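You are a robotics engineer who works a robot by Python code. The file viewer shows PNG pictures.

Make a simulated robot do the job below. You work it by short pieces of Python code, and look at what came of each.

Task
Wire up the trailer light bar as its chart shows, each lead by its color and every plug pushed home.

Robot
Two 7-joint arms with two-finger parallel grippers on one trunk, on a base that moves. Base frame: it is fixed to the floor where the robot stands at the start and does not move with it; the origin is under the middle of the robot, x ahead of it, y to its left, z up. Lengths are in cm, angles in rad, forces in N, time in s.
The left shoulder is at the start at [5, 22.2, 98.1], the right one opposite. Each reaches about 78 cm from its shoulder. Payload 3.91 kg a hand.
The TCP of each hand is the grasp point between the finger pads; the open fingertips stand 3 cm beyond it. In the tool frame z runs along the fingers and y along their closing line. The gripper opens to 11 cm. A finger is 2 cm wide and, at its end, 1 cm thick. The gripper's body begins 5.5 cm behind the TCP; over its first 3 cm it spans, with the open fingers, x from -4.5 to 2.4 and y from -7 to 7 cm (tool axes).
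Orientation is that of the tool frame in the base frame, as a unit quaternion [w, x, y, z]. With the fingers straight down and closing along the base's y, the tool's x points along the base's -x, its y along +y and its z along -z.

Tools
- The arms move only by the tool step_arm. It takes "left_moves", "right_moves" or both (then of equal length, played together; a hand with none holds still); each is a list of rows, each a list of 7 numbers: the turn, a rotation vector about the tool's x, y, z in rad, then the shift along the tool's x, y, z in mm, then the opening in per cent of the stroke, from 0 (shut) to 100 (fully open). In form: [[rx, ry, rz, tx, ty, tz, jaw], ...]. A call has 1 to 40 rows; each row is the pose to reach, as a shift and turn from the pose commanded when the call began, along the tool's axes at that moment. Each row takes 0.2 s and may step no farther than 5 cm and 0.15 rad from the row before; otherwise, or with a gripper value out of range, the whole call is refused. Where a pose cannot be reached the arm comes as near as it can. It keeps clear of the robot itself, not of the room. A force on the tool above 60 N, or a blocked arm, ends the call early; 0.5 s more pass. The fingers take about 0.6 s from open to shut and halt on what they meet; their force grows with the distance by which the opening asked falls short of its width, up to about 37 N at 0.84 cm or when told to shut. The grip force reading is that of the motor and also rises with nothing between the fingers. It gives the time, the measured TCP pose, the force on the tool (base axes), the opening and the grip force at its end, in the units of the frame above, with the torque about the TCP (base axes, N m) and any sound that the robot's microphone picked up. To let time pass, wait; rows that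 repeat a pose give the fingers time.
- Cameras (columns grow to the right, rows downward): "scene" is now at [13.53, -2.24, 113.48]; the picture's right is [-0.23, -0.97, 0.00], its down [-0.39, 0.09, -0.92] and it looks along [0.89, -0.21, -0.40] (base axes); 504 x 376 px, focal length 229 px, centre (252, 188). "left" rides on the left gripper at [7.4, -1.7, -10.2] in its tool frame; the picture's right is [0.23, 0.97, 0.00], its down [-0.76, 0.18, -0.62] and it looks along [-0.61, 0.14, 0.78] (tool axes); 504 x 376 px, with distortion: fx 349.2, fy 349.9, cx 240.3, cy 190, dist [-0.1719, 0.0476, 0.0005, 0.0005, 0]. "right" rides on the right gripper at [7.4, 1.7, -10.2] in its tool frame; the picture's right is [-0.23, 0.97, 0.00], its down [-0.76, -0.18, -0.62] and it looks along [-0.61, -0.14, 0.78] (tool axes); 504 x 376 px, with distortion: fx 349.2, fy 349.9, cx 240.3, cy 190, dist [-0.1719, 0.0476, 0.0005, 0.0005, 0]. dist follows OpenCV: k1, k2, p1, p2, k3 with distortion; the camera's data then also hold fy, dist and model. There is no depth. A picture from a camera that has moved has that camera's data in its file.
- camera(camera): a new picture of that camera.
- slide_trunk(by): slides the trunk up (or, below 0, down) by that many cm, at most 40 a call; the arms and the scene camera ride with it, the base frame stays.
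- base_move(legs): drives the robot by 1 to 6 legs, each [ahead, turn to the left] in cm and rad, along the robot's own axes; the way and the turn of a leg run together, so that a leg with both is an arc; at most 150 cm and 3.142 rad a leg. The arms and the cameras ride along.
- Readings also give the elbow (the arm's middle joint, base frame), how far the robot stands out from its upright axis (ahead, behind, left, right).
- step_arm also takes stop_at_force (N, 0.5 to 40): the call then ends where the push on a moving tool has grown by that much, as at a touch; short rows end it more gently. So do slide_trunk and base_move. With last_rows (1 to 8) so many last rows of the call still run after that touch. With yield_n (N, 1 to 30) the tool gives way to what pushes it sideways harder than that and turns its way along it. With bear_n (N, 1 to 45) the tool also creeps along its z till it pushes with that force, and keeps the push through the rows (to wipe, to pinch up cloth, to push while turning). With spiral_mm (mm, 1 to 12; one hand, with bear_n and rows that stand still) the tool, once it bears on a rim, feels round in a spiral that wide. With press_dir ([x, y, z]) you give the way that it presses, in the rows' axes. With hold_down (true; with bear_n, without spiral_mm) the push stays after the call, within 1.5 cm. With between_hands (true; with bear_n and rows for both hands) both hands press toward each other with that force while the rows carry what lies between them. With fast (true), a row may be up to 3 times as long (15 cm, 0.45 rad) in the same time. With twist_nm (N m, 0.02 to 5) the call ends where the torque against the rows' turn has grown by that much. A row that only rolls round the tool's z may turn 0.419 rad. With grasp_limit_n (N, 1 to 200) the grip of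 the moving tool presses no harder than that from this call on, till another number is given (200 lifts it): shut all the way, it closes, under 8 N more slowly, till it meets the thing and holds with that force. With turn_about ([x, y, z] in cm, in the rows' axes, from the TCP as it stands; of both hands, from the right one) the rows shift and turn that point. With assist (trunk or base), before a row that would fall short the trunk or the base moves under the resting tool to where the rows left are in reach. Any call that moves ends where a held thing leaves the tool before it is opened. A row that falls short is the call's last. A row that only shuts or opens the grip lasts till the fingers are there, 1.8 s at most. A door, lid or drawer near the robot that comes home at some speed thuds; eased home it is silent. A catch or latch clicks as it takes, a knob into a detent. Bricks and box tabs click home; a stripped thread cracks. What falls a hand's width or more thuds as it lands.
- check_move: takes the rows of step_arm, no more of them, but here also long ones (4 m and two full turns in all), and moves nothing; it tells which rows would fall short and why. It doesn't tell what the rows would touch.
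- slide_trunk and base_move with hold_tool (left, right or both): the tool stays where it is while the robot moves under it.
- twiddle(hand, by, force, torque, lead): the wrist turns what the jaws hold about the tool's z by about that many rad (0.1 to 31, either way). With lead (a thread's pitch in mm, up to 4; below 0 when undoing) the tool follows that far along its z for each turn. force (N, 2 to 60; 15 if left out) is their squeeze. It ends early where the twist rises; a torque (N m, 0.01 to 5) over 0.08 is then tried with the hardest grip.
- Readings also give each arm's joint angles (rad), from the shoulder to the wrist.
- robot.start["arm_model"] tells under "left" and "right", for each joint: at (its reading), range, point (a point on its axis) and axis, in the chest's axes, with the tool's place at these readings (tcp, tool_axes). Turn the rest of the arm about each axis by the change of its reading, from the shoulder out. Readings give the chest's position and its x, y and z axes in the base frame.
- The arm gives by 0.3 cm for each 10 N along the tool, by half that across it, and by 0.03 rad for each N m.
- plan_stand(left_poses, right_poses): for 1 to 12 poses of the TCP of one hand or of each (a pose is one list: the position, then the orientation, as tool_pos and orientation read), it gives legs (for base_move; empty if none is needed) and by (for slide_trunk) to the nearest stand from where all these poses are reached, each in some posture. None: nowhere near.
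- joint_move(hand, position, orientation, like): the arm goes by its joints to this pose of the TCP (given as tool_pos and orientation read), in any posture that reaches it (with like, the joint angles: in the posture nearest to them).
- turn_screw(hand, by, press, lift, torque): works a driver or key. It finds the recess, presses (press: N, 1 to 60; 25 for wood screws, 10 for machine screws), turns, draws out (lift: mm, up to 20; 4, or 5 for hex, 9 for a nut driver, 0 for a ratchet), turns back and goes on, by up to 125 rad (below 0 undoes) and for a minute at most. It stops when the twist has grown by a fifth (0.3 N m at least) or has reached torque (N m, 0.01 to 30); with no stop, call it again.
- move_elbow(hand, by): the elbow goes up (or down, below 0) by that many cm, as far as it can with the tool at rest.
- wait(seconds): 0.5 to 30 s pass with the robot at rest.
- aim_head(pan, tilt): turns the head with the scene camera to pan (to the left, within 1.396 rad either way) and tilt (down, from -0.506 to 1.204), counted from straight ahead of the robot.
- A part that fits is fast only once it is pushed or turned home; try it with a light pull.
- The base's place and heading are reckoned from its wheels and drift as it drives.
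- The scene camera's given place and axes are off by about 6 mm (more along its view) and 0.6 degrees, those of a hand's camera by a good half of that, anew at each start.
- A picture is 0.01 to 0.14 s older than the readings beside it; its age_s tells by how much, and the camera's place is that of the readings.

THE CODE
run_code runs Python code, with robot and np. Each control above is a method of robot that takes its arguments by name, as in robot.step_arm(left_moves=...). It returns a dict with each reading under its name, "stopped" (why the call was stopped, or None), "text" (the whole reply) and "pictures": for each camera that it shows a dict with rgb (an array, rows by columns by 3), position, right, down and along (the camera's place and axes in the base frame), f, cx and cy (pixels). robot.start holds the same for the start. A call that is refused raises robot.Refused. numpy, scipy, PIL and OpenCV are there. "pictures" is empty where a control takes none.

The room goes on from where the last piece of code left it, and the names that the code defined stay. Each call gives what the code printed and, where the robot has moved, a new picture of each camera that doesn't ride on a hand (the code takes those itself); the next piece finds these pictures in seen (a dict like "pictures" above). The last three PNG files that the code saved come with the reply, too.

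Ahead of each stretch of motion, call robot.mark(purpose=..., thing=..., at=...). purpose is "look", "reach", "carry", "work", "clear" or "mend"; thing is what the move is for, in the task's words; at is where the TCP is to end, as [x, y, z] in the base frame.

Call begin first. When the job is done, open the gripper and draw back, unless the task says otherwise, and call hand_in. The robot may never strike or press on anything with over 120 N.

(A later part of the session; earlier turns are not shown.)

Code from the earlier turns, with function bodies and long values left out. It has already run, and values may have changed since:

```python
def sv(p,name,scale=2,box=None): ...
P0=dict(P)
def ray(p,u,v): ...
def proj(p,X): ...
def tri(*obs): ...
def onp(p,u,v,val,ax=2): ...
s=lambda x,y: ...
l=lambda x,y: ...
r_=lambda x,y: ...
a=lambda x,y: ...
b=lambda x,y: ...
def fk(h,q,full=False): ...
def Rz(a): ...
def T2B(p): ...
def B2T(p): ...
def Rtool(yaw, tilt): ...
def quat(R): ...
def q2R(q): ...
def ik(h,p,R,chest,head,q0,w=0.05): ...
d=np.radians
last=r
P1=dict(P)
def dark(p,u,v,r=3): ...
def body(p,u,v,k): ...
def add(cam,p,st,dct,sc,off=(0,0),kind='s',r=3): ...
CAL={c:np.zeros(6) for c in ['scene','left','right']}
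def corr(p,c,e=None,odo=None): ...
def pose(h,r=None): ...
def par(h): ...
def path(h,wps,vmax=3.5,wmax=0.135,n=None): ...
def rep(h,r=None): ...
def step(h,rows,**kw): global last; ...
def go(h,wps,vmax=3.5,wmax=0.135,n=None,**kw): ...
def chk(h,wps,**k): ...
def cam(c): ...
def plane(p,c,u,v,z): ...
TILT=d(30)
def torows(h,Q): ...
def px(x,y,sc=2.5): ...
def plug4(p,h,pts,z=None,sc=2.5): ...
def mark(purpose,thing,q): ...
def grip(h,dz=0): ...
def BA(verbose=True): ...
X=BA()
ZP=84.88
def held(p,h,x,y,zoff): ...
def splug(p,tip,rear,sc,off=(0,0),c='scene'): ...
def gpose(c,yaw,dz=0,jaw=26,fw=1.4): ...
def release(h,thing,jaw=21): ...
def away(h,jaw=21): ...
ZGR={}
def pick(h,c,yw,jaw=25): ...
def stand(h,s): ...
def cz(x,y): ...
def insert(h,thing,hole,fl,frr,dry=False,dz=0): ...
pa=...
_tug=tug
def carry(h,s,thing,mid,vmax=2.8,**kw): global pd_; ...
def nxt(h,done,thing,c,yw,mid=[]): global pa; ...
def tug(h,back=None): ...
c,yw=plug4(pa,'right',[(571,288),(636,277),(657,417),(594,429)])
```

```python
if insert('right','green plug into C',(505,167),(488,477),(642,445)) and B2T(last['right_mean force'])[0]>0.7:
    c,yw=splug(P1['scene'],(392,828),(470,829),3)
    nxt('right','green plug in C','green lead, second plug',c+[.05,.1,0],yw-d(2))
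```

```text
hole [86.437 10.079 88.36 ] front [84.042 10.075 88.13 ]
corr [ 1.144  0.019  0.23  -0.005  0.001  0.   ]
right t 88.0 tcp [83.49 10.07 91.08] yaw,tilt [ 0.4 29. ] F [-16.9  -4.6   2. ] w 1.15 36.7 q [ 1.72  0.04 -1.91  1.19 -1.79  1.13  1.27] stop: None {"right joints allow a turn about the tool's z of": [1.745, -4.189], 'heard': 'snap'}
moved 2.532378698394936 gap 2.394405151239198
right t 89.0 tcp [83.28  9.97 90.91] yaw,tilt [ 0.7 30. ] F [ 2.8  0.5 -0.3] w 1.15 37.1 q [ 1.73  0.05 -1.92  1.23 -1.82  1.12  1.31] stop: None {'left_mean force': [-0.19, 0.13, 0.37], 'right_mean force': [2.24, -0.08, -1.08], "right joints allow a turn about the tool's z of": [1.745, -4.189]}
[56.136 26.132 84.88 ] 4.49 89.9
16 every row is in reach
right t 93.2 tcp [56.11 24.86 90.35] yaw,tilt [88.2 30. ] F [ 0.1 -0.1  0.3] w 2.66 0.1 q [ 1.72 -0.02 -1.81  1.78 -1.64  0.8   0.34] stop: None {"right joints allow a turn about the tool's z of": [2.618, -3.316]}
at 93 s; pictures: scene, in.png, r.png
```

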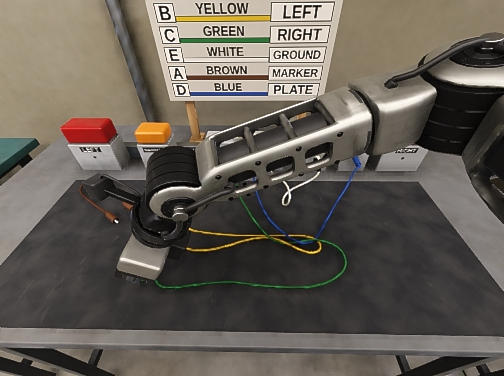

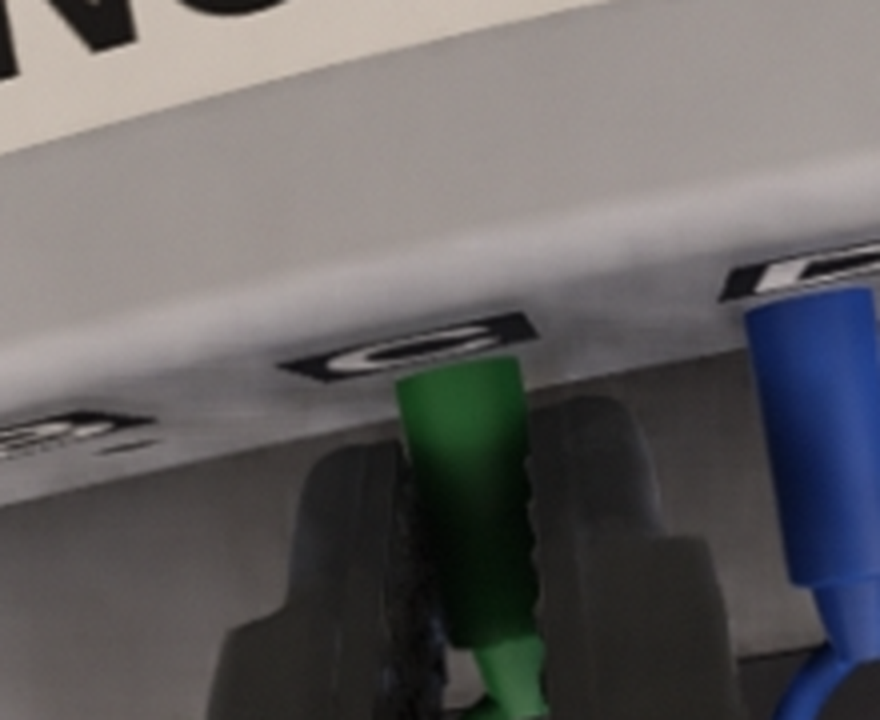

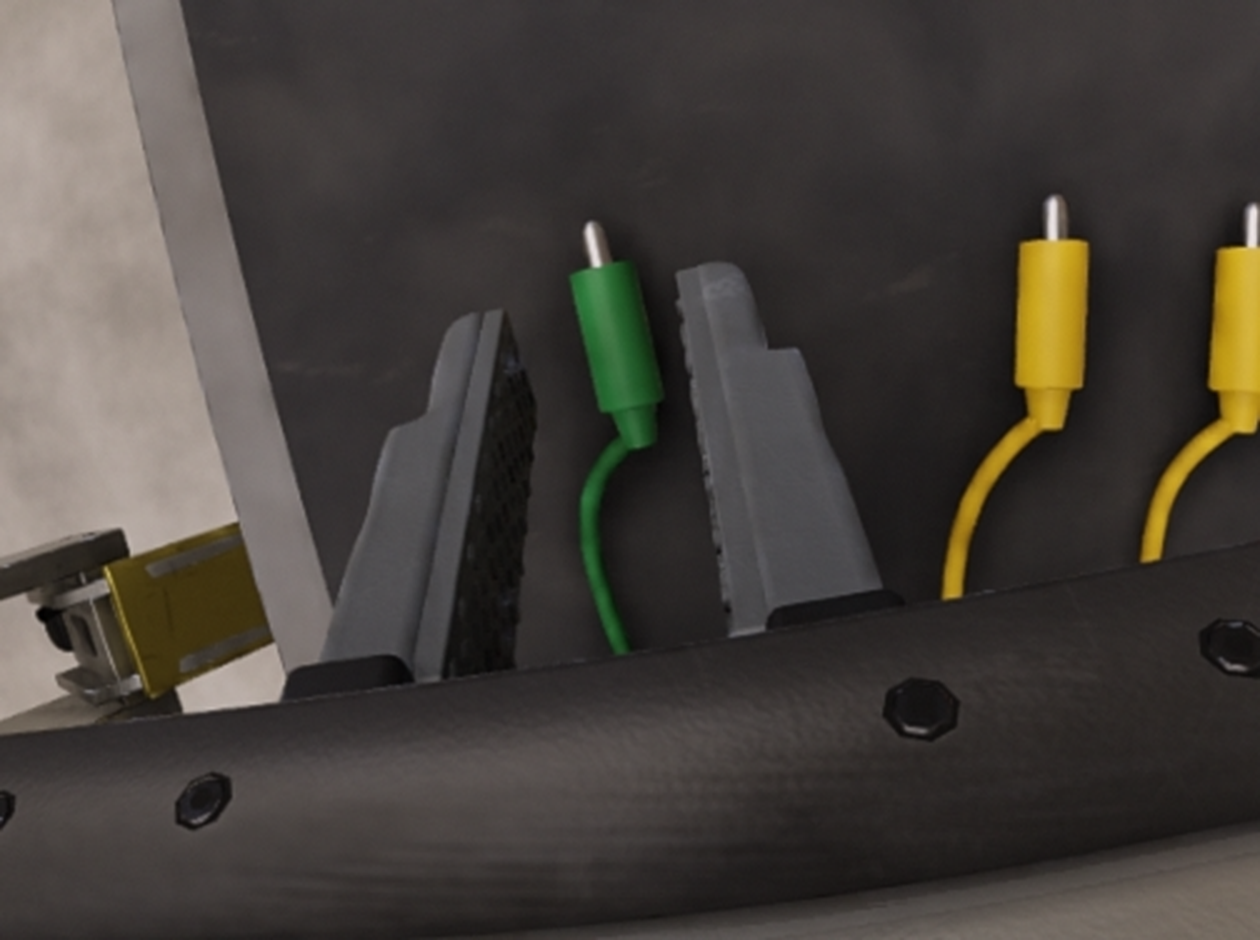

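```python
c,yw=plug4(pa,'right',[(568,275),(634,259),(665,399),(601,415)])
if pick('right',c,yw,jaw=24):
    carry('right','RIGHT','green plug to RIGHT',[[61,2,98,d(45),TILT,0],[70,-24,93.5,d(8),TILT,0]],vmax=3.2)
```

```text
centre [56.091 26.277 84.88 ] len 2.87 yaw 89.7 dia 1.36
right t 94.9 tcp [56.08 24.59 87.6 ] yaw,tilt [89.4 30.1] F [-0.  -0.3  0.1] w 2.66 0.1 q [ 1.67 -0.03 -1.87  1.76 -1.69  0.75  0.32] stop: None {"right joints allow a turn about the tool's z of": [3.316, -3.316]}
right t 95.5 tcp [56.11 24.67 87.54] yaw,tilt [89.4 30.1] F [0.1 0.2 0. ] w 1.11 36.9 q [ 1.67 -0.04 -1.87  1.76 -1.69  0.75  0.32] stop: None {"right joints allow a turn about the tool's z of": [3.316, -3.316]}
right t 100.8 tcp [ 80.85 -29.96  90.89] yaw,tilt [ 0.9 30.2] F [-0.6 -0.3  0.3] w 1.11 37.1 q [ 1.85  1.12 -2.04  1.61 -1.74  0.89  0.58] stop: None {"right joints allow a turn about the tool's z of": [2.443, -3.491]}
at 101 s; pictures: scene, r.png
```

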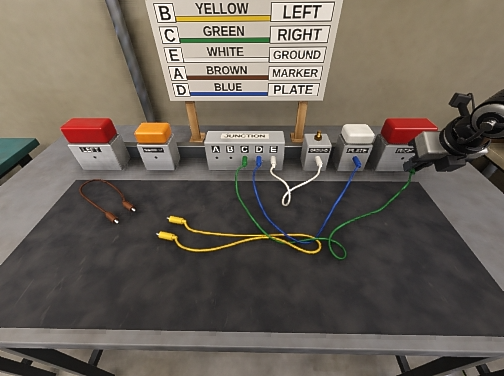

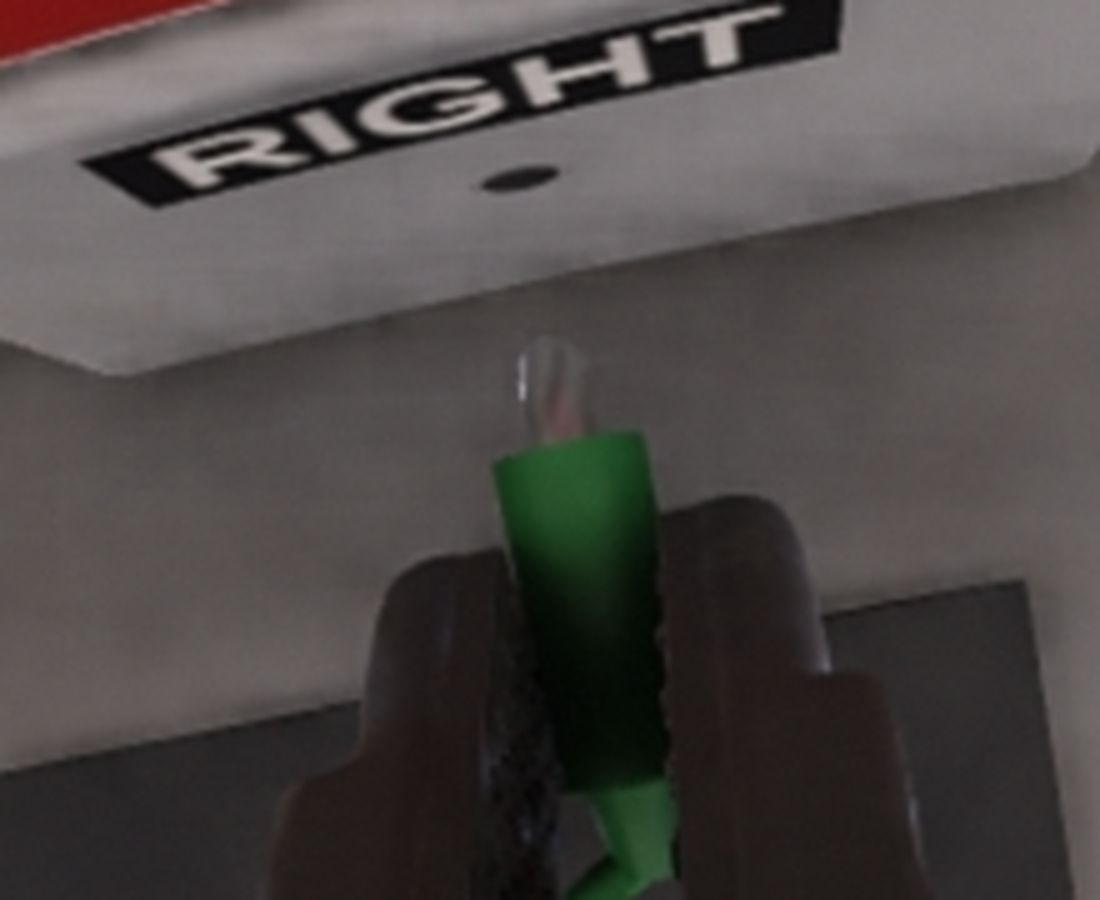

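```python
ok=insert('right','green plug into RIGHT',(519,179),(492,463),(645,430))
c,yw=splug(P1['left'],(668,92),(697,134),2,c='left')
c2,yw2=splug(P1['scene'],(406,631),(368,603),3)
c=X['n2']
chk('left',[gpose(c,yw,3),gpose(c,yw,0)])
```

```text
hole [ 86.311 -29.818  88.36 ] front [ 84.056 -29.792  88.23 ]
corr [ 1.005 -0.008  0.13  -0.006 -0.003  0.   ]
right t 104.1 tcp [ 83.25 -29.86  91.23] yaw,tilt [ 0.5 28.9] F [-18.7   1.1   1.8] w 1.13 37.3 q [ 1.84  1.02 -2.06  1.47 -1.66  0.88  0.52] stop: None {"right joints allow a turn about the tool's z of": [2.443, -3.491], 'heard': 'snap'}
moved 2.3963782894959422 gap 2.255447315609345
right t 105.1 tcp [ 83.21 -30.05  91.02] yaw,tilt [ 0.5 30.4] F [ 4.7 -0.5 -1.3] w 1.13 37.0 q [ 1.84  1.04 -2.05  1.5  -1.68  0.86  0.54] stop: None {'left_mean force': [0.1, 0.09, -0.71], 'right_mean force': [4.36, -1.36, -1.38], "right joints allow a turn about the tool's z of": [2.443, -3.491]}
[72.549 35.797 84.88 ] 4.31 -124.8
[72.531 35.585 84.88 ] 4.9 -124.9
16 every row is in reach
at 105 s; pictures: scene, in.png
```

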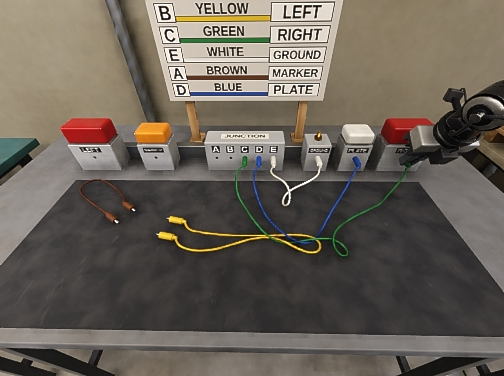

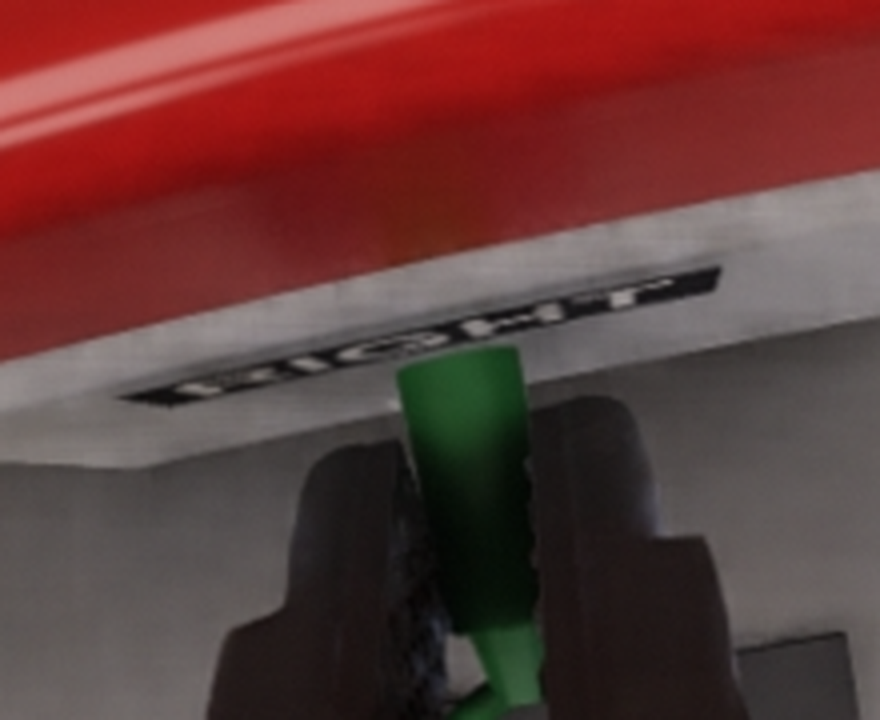

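```python
release('right','green plug in RIGHT')
park=[70,-31,103,0,TILT,60]
mark('clear','green plug in RIGHT',park)
go('right',[away('right'),park])
mark('reach','brown lead, first plug',gpose(c,yw))
go('left',[gpose(c,yw,3)],vmax=3)
pa=cam('left');sv(pa,'r.png',2.5)
```

```text
right t 108.2 tcp [ 69.78 -30.91 103.01] yaw,tilt [-0.4 30.5] F [-0.  -0.2 -0.5] w 6.53 0.1 q [ 2.16  1.46 -1.88  2.02 -1.69  1.35  0.6 ] stop: None {"right joints allow a turn about the tool's z of": [2.269, -3.491]}
left t 112.1 tcp [73.21 37.08 90.29] yaw,tilt [-124.9   30.1] F [ 0.8  0.5 -0.8] w 3.01 0.0 q [ 1.8   0.79 -2.13  1.13 -0.76  1.5  -2.04] stop: None {"left joints allow a turn about the tool's z of": [1.047, -5.061]}
at 112 s; pictures: scene, r.png
```

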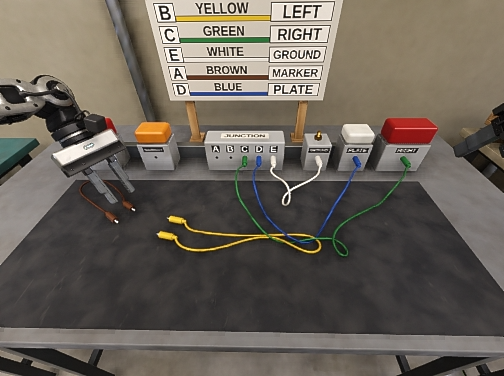

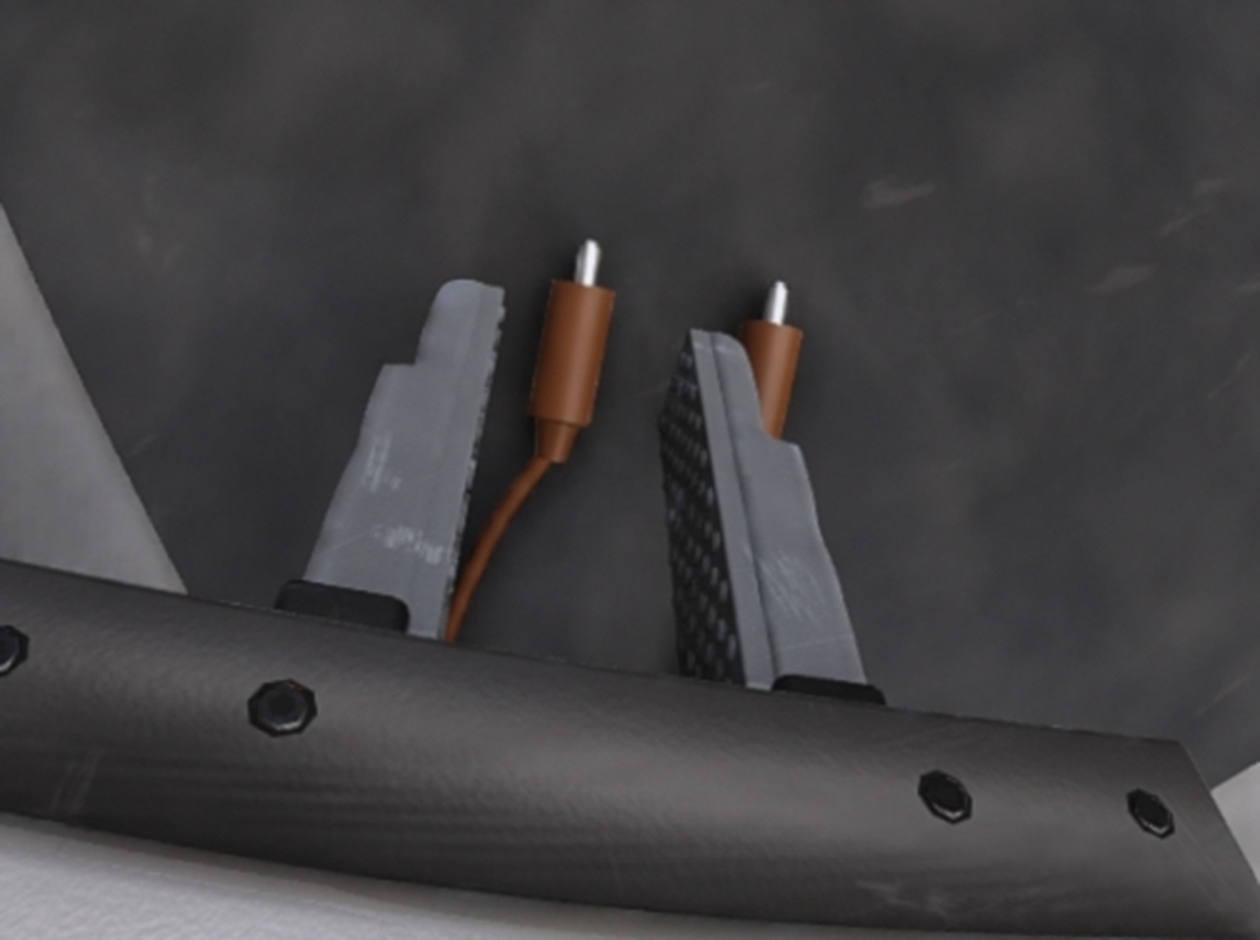

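```python
def tips(h,p,r,pts,sc):
    p_,R__=pose(h,r);out=[]
    for x,y in pts:
        o,dd=ray(corr(p,h),*px(x,y,sc));o=R__.T@(o-p_);dd=R__.T@dd;out.append(o+dd*(3-o[2])/dd[2])
    return np.array(out)
tr=tips('right',P0['right'],robot.start,[(220,292),(752,178)],2);tl=tips('left',pa,last,[(504,289),(692,328)],2.5)
tl0=tips('left',P0['left'],robot.start,[(209,193),(724,304)],2)
print(tr,tl,tl0)
sh=np.array([tr[:,0].mean()-tl[:,0].mean(),-tl[:,1].mean(),0]);print(sh)
CAL['left'][:3]+=np.array([[.23,.97,0],[-.76,.18,-.62],[-.61,.14,.78]])@sh
c,yw=plug4(pa,'left',[(552,279),(616,291),(591,426),(528,414)])
if np.abs(sh).max()<0.5 and pick('left',c,yw):
    carry('left','MARKER','brown plug to MARKER',[[73.5,34,91.8,d(-55),TILT,0]],vmax=2.4)
```

```text
[[ 1.059 -5.766  3.   ]
 [ 1.098  5.471  3.   ]] [[ 0.786 -1.75   3.   ]
 [ 0.798  1.496  3.   ]] [[ 0.796 -5.677  3.   ]
 [ 0.731  5.615  3.   ]]
[0.286 0.127 0.   ]
centre [72.325 35.733 84.88 ] len 2.82 yaw -123.8 dia 1.34
left t 113.9 tcp [73.31 36.92 87.42] yaw,tilt [-124.1   30.4] F [-0.6 -0.2 -0.2] w 2.7 0.0 q [ 1.74  0.78 -2.13  1.12 -0.76  1.45 -2.04] stop: None {"left joints allow a turn about the tool's z of": [1.047, -5.061]}
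left t 114.4 tcp [73.14 36.76 87.39] yaw,tilt [-123.7   30. ] F [ 0.9 -0.7 -0.2] w 1.16 36.8 q [ 1.74  0.79 -2.13  1.14 -0.77  1.44 -2.04] stop: None {"left joints allow a turn about the tool's z of": [1.047, -5.061]}
left t 119.1 tcp [81.13 33.01 90.99] yaw,tilt [ 0.1 29.8] F [0.4 0.5 0.6] w 1.16 36.5 q [ 1.9   0.82 -2.12  1.68 -1.82  0.9   0.96] stop: None {"left joints allow a turn about the tool's z of": [4.014, -2.094]}
at 119 s; pictures: scene, r.png
```

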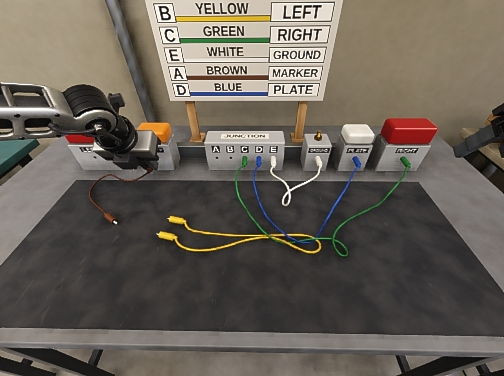

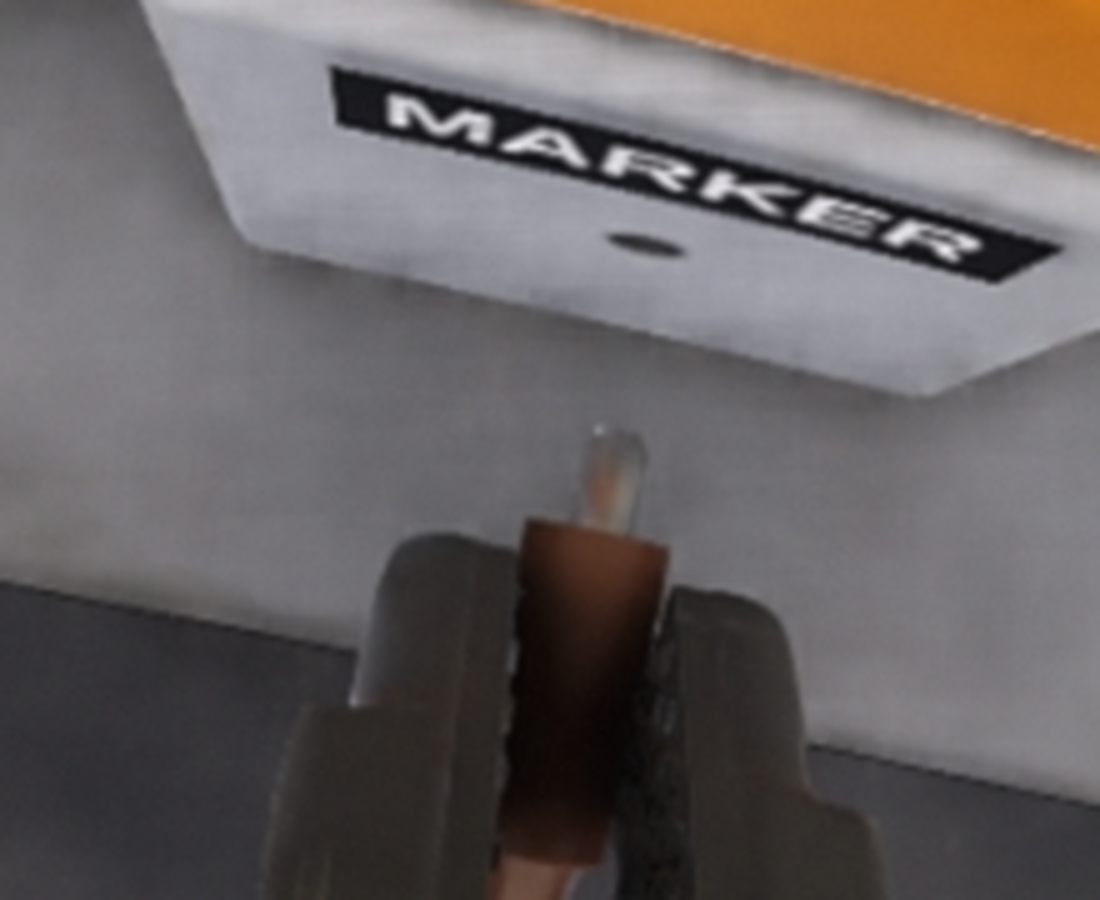

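```python
ZS=88.34
ok=insert('left','brown plug into MARKER',(646,245),(525,518),(671,547))
ps=cam('scene');sv(ps,'s.png',8,(70,150,200,250))
```

```text
hole [86.38  32.998 88.34 ] front [83.857 32.916 88.48 ]
corr [ 1.273  0.088 -0.14  -0.002  0.003  0.   ]
left t 122.4 tcp [83.03 33.07 91.19] yaw,tilt [-0.  28.7] F [-3.1  3.5  6. ] w 1.16 37.0 q [ 1.87  0.77 -2.1   1.56 -1.75  0.91  0.88] stop: stopped in row 14 (left hand): the force on the tool changed by as much as was asked; the commanded pose now lies on the row's line, as far along as the tool got {"left joints allow a turn about the tool's z of": [3.84, -2.094], 'stopped in row 14 (left hand)': "the force on the tool changed by as much as was asked; the commanded pose now lies on the row's line, as far along as the tool got"}
moved 1.8979867827603556 gap 2.522879213434834
at 122 s; pictures: scene, in.png, s.png
```

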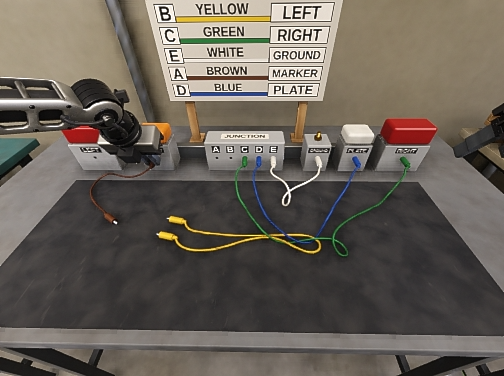

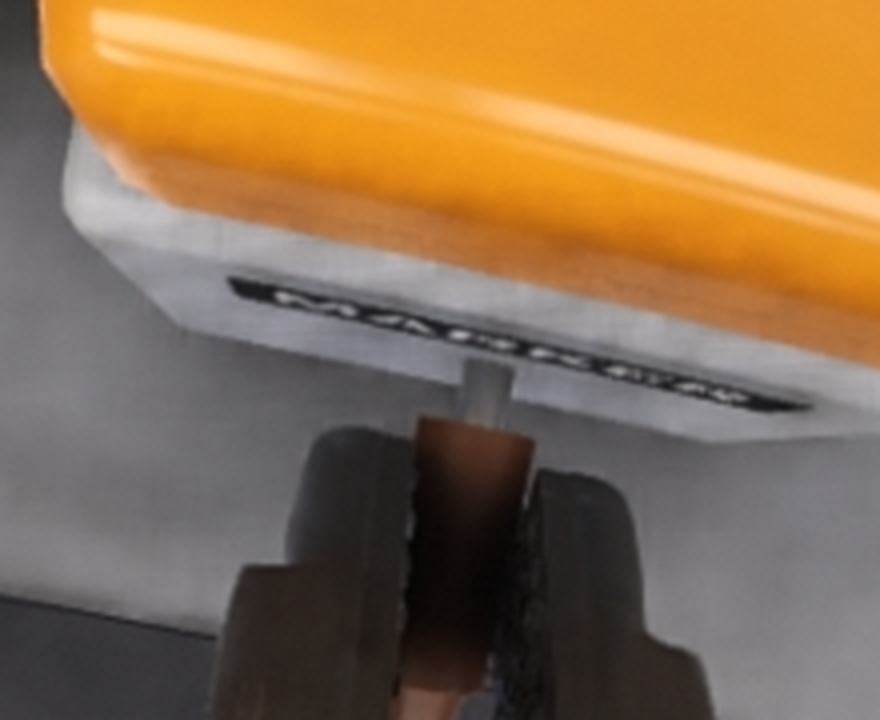

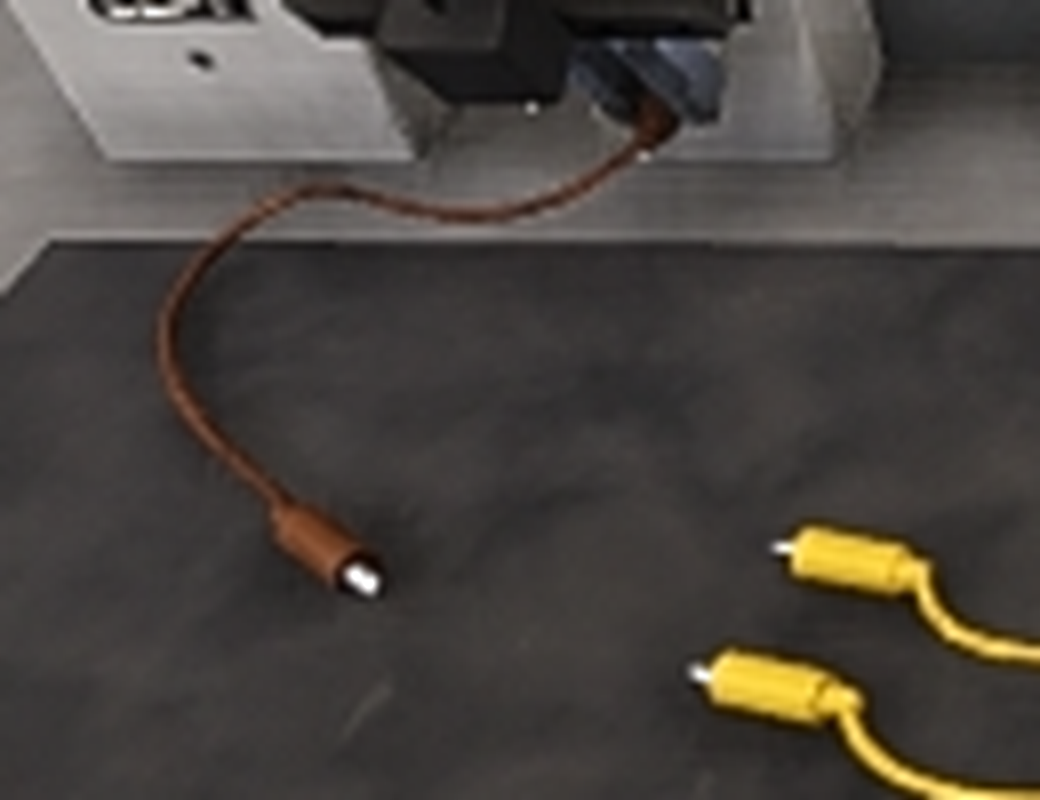

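```python
q=par('left');mark('mend','brown plug into MARKER',q+[.6,0,0,0,0,0])
step('left',torows('left',[q+[0,.08,.28,0,0,0]]*3));rep('left');print(B2T(last['left_mean force']),B2T(last['left_wrist_torque']))
sv(cam('left'),'in.png',5,(120,10,340,190))
```

```text
left t 123.1 tcp [83.04 33.08 91.21] yaw,tilt [-0.  28.6] F [-0.6  2.4  1.5] w 1.16 36.8 q [ 1.87  0.77 -2.09  1.56 -1.74  0.91  0.87] stop: None {'left_mean force': [-0.46, 2.76, 1.98], 'right_mean force': [-0.31, -0.16, -0.04], "left joints allow a turn about the tool's z of": [3.84, -2.094]}
[-1.215  2.521  1.98 ] [ 0.047 -0.018  0.08 ]
at 123 s; pictures: scene, in.png
```

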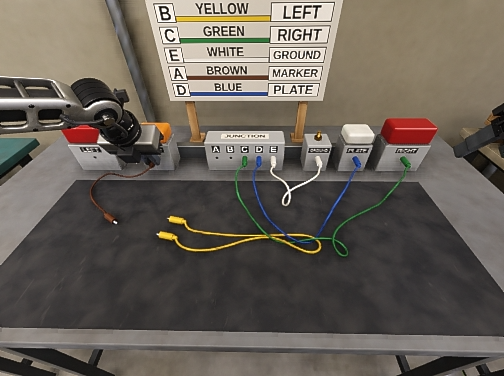

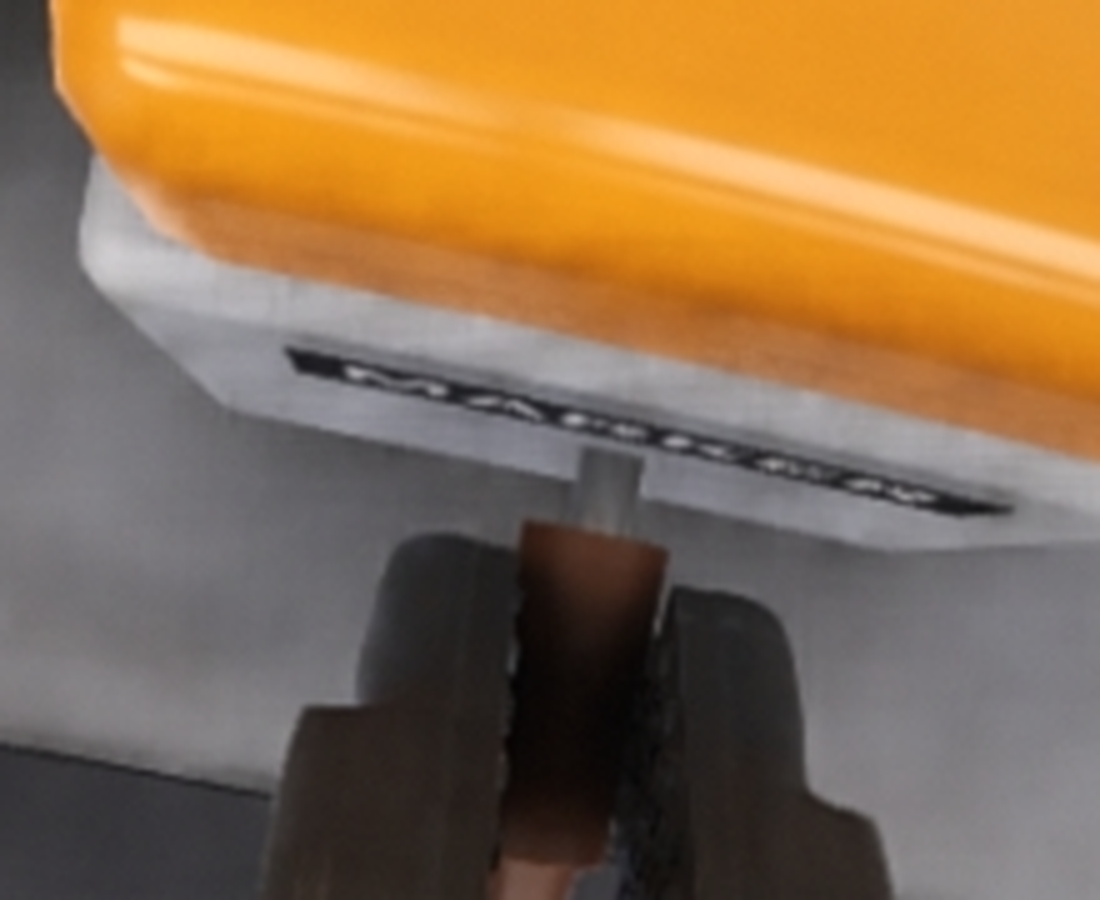

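```python
q=par('left');mark('work','brown plug into MARKER',q+[.6,0,0,0,0,0])
Q=[q+[.13*i,.08,.04,0,d(.6),0] for i in range(1,12)]
step('left',torows('left',Q),stop_at_force=27);rep('left')
if 'snap' in str(last.get('heard')): tug('left')
sv(cam('left'),'in.png',5,(120,10,340,190))
```

```text
left t 125.6 tcp [83.74 33.09 91.11] yaw,tilt [-0.  27.7] F [-19.8   0.9   4.2] w 1.16 37.3 q [ 1.85  0.75 -2.08  1.5  -1.7   0.91  0.82] stop: None {"left joints allow a turn about the tool's z of": [3.84, -2.094], 'heard': 'snap'}
left t 126.7 tcp [83.58 33.   91.12] yaw,tilt [ 0.  29.1] F [ 5.7  0.6 -1.3] w 1.16 36.3 q [ 1.85  0.77 -2.08  1.54 -1.74  0.9   0.86] stop: None {'left_mean force': [5.39, -0.68, -0.67], 'right_mean force': [0.11, 0.29, -0.27], "left joints allow a turn about the tool's z of": [3.84, -2.094]}
at 127 s; pictures: scene, in.png
```

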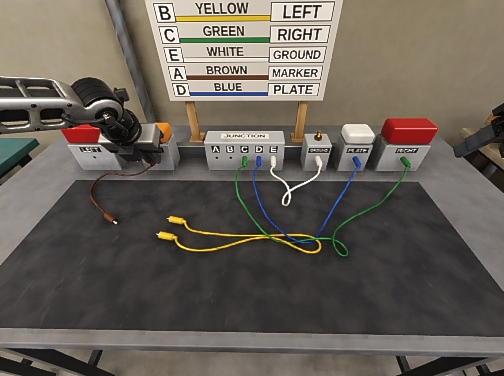

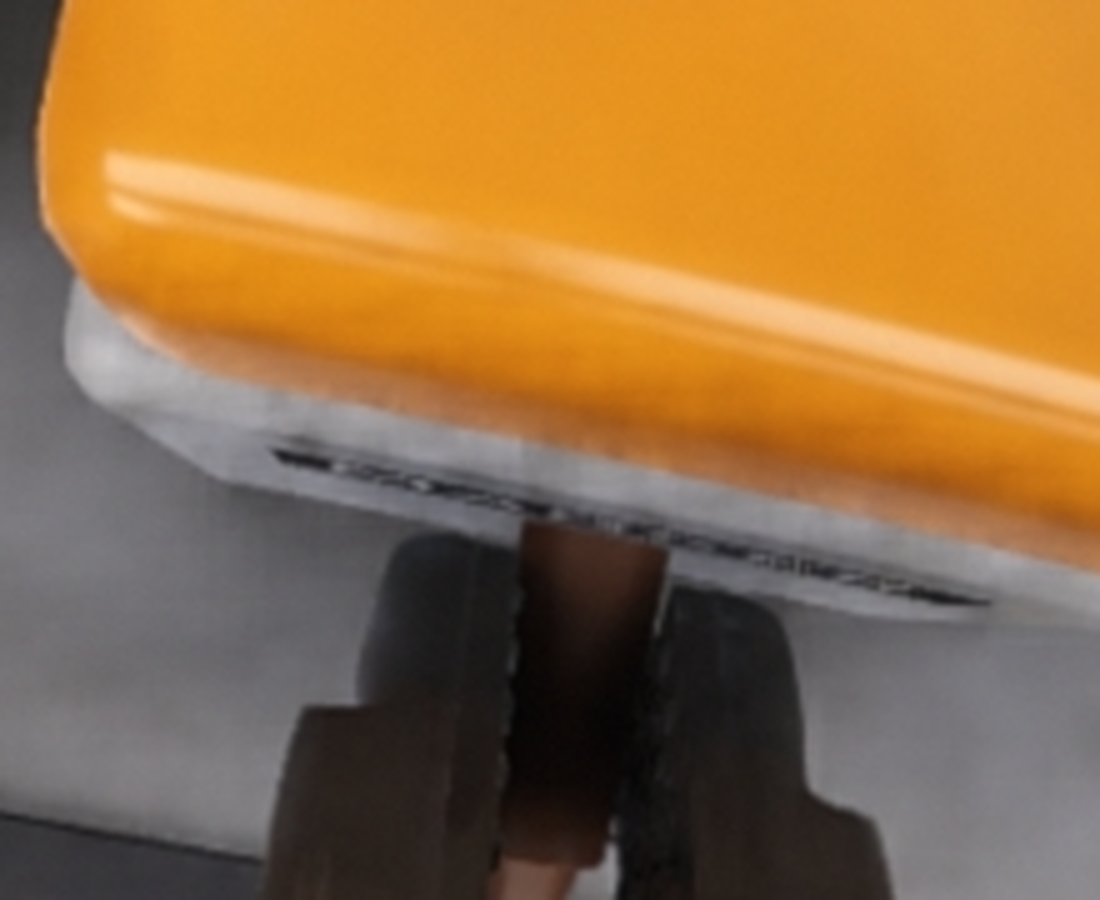

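```python
ZS=88.46
def stand(h,s): return np.array([80.9,X[s][1],ZGR[h]+3.58,d(0.6) if h=='right' else 0,TILT,0])
def half(h): return -0.5*(ZS-(par(h)[2]-(ZGR[h]-ZP)))
c,yw=splug(ps,(380,593),(272,500),8,(70,150))
nxt('left','brown plug in MARKER','brown lead, second plug',c+[-.1,.1,0],yw,mid=[[74,35,94,d(-52),TILT,25]])
```

```text
[69.034 38.195 84.88 ] 5.43 -125.6
21 every row is in reach
left t 132.3 tcp [69.78 39.53 90.34] yaw,tilt [-125.8   30.1] F [ 0.6 -0.9 -0.1] w 2.65 0.0 q [ 1.69  0.98 -1.89  1.29 -0.95  1.57 -1.97] stop: None {"left joints allow a turn about the tool's z of": [1.047, -5.061]}
at 132 s; pictures: scene, r.png
```

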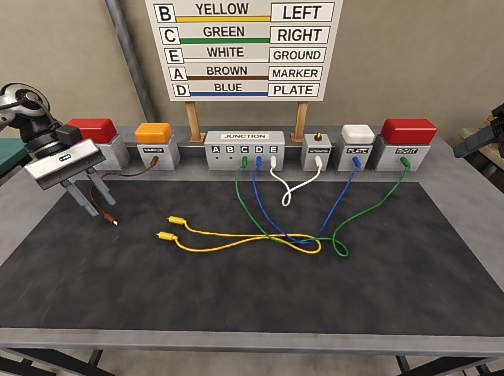

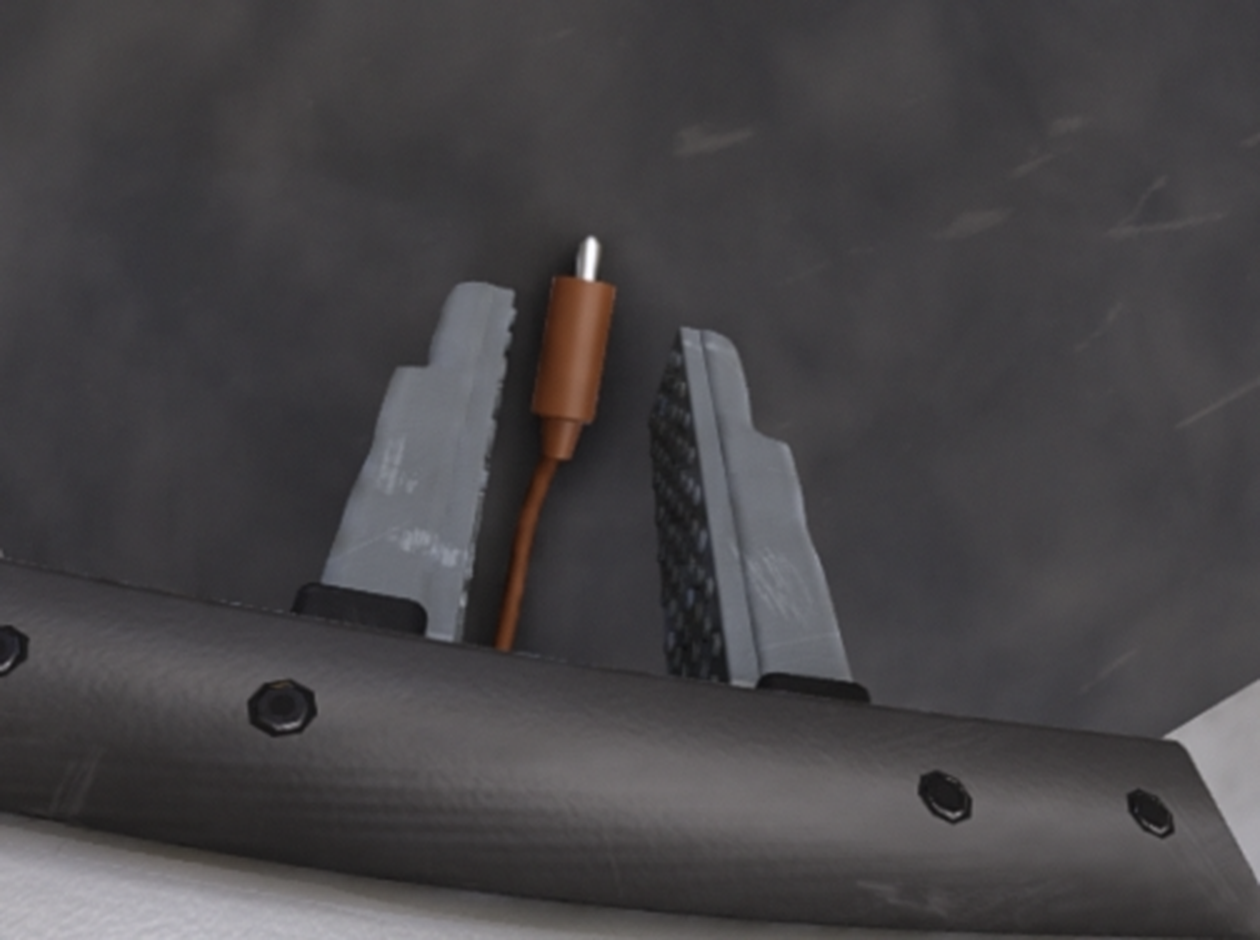

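```python
c,yw=plug4(pa,'left',[(553,275),(617,286),(594,424),(531,412)])
if pick('left',c,yw,jaw=24):
    carry('left','A','brown plug to A',[[73,26,92,d(-60),TILT,0]],vmax=2.4)
```

```text
centre [68.908 38.261 84.88 ] len 2.85 yaw -123.7 dia 1.33
left t 134.0 tcp [69.79 39.56 87.44] yaw,tilt [-123.9   29.9] F [ 0.  -0.1 -0.1] w 2.65 0.1 q [ 1.63  0.98 -1.9   1.29 -0.96  1.51 -1.96] stop: None {"left joints allow a turn about the tool's z of": [1.047, -5.061]}
left t 134.8 tcp [69.65 39.39 87.46] yaw,tilt [-123.9   29.6] F [-0.1  0.4  0.1] w 1.11 37.1 q [ 1.64  0.98 -1.9   1.3  -0.97  1.5  -1.96] stop: None {"left joints allow a turn about the tool's z of": [1.047, -5.061]}
left t 139.5 tcp [80.94 17.17 91.21] yaw,tilt [ 0.1 30. ] F [-0.1  0.1 -1. ] w 1.11 36.7 q [ 1.88  0.41 -2.09  1.62 -1.83  0.98  1.33] stop: None {"left joints allow a turn about the tool's z of": [4.363, -1.745]}
at 139 s; pictures: scene, r.png
```

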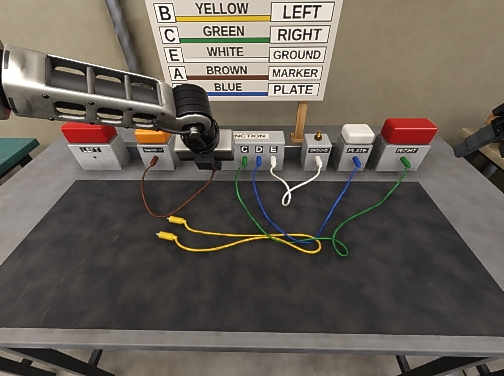

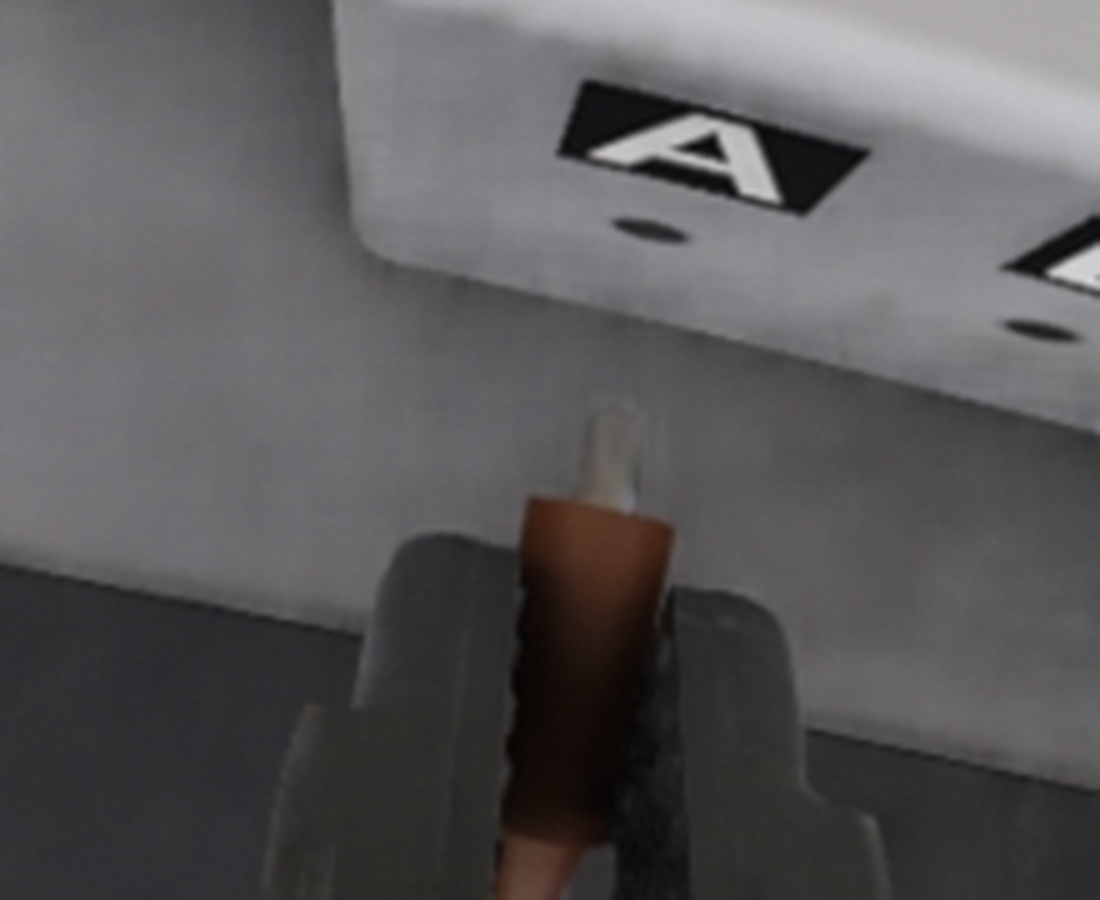

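```python
ok=insert('left','brown plug into A',(651,231),(528,495),(675,526),dz=half('left'))
ps=cam('scene');sv(ps,'s.png',5,(135,140,365,275))
```

```text
hole [86.318 17.096 88.46 ] front [83.844 17.037 88.63 ]
corr [ 1.225  0.065 -0.085 -0.002 -0.     0.   ]
left t 142.8 tcp [83.59 17.24 91.07] yaw,tilt [ 0.1 29.1] F [-21.3   1.8   2.4] w 1.11 37.6 q [ 1.84  0.36 -2.06  1.46 -1.76  0.98  1.2 ] stop: None {"left joints allow a turn about the tool's z of": [4.189, -1.92], 'heard': 'snap'}
moved 2.6451847903714594 gap 2.4748424394550597
left t 143.9 tcp [83.51 17.2  90.95] yaw,tilt [ 0.2 30.3] F [ 6.5 -1.5 -2.3] w 1.11 36.9 q [ 1.84  0.38 -2.07  1.5  -1.81  0.96  1.24] stop: None {'left_mean force': [5.62, -2.85, -1.47], 'right_mean force': [0.29, 0.09, 0.05], "left joints allow a turn about the tool's z of": [4.189, -1.745]}
at 144 s; pictures: scene, in.png, s.png
```

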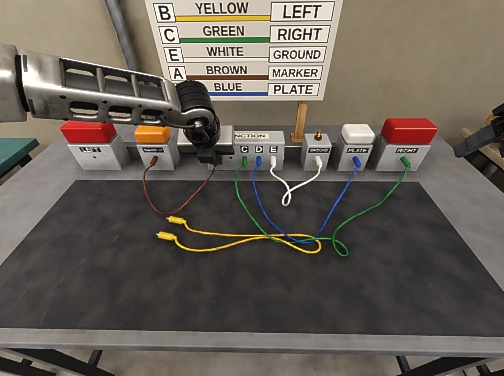

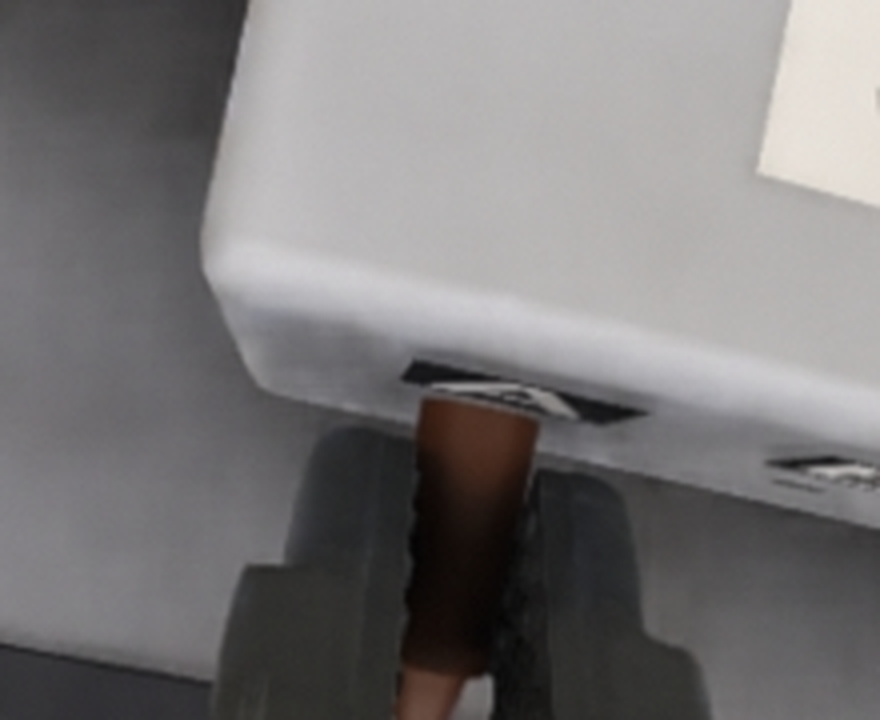

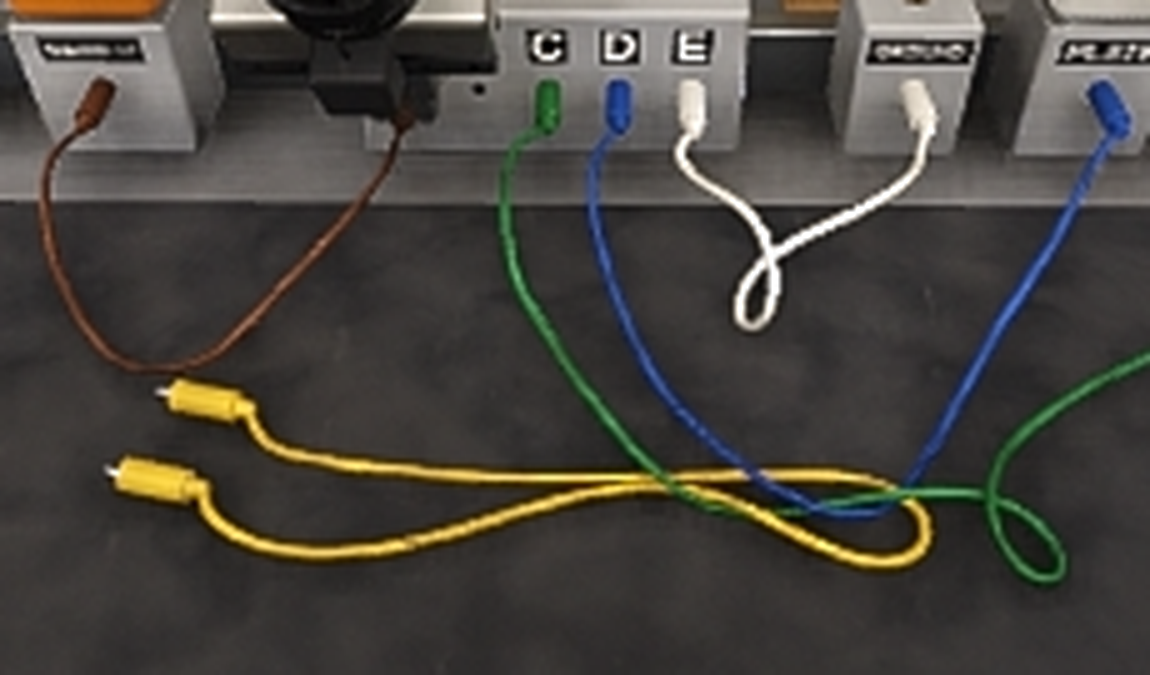

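```python
def clen(p,pts,sc,off):
    W=np.array([plane(p,'scene',off[0]+x/sc-.5,off[1]+y/sc-.5,84.45) for x,y in pts]);return np.linalg.norm(np.diff(W,axis=0),axis=1).sum(),W
Ly,W=clen(ps,[(248,410),(270,448),(350,465),(500,479),(660,478),(830,472),(890,483),(928,525),(910,558),(870,561),(800,535),(740,503),(670,485),(560,503),(420,543),(320,554),(240,538),(203,492)],5,(135,140));print(Ly,W[7])
c,yw=splug(ps,(155,393),(252,410),5,(135,140))
nxt('left','brown plug in A','yellow lead, first plug',c+[.05,.1,0],d(77))
```

```text
61.383268429841905 [63.117 -5.493 84.45 ]
[68.547 23.889 84.88 ] 4.43 78.6
15 every row is in reach
left t 148.7 tcp [68.41 22.62 90.62] yaw,tilt [76.8 30. ] F [ 0.1 -0.3  0. ] w 2.91 0.1 q [ 1.91  0.35 -2.09  1.79 -1.57  1.59  2.68] stop: None {"left joints allow a turn about the tool's z of": [5.585, -0.349]}
at 149 s; pictures: scene, r.png
```

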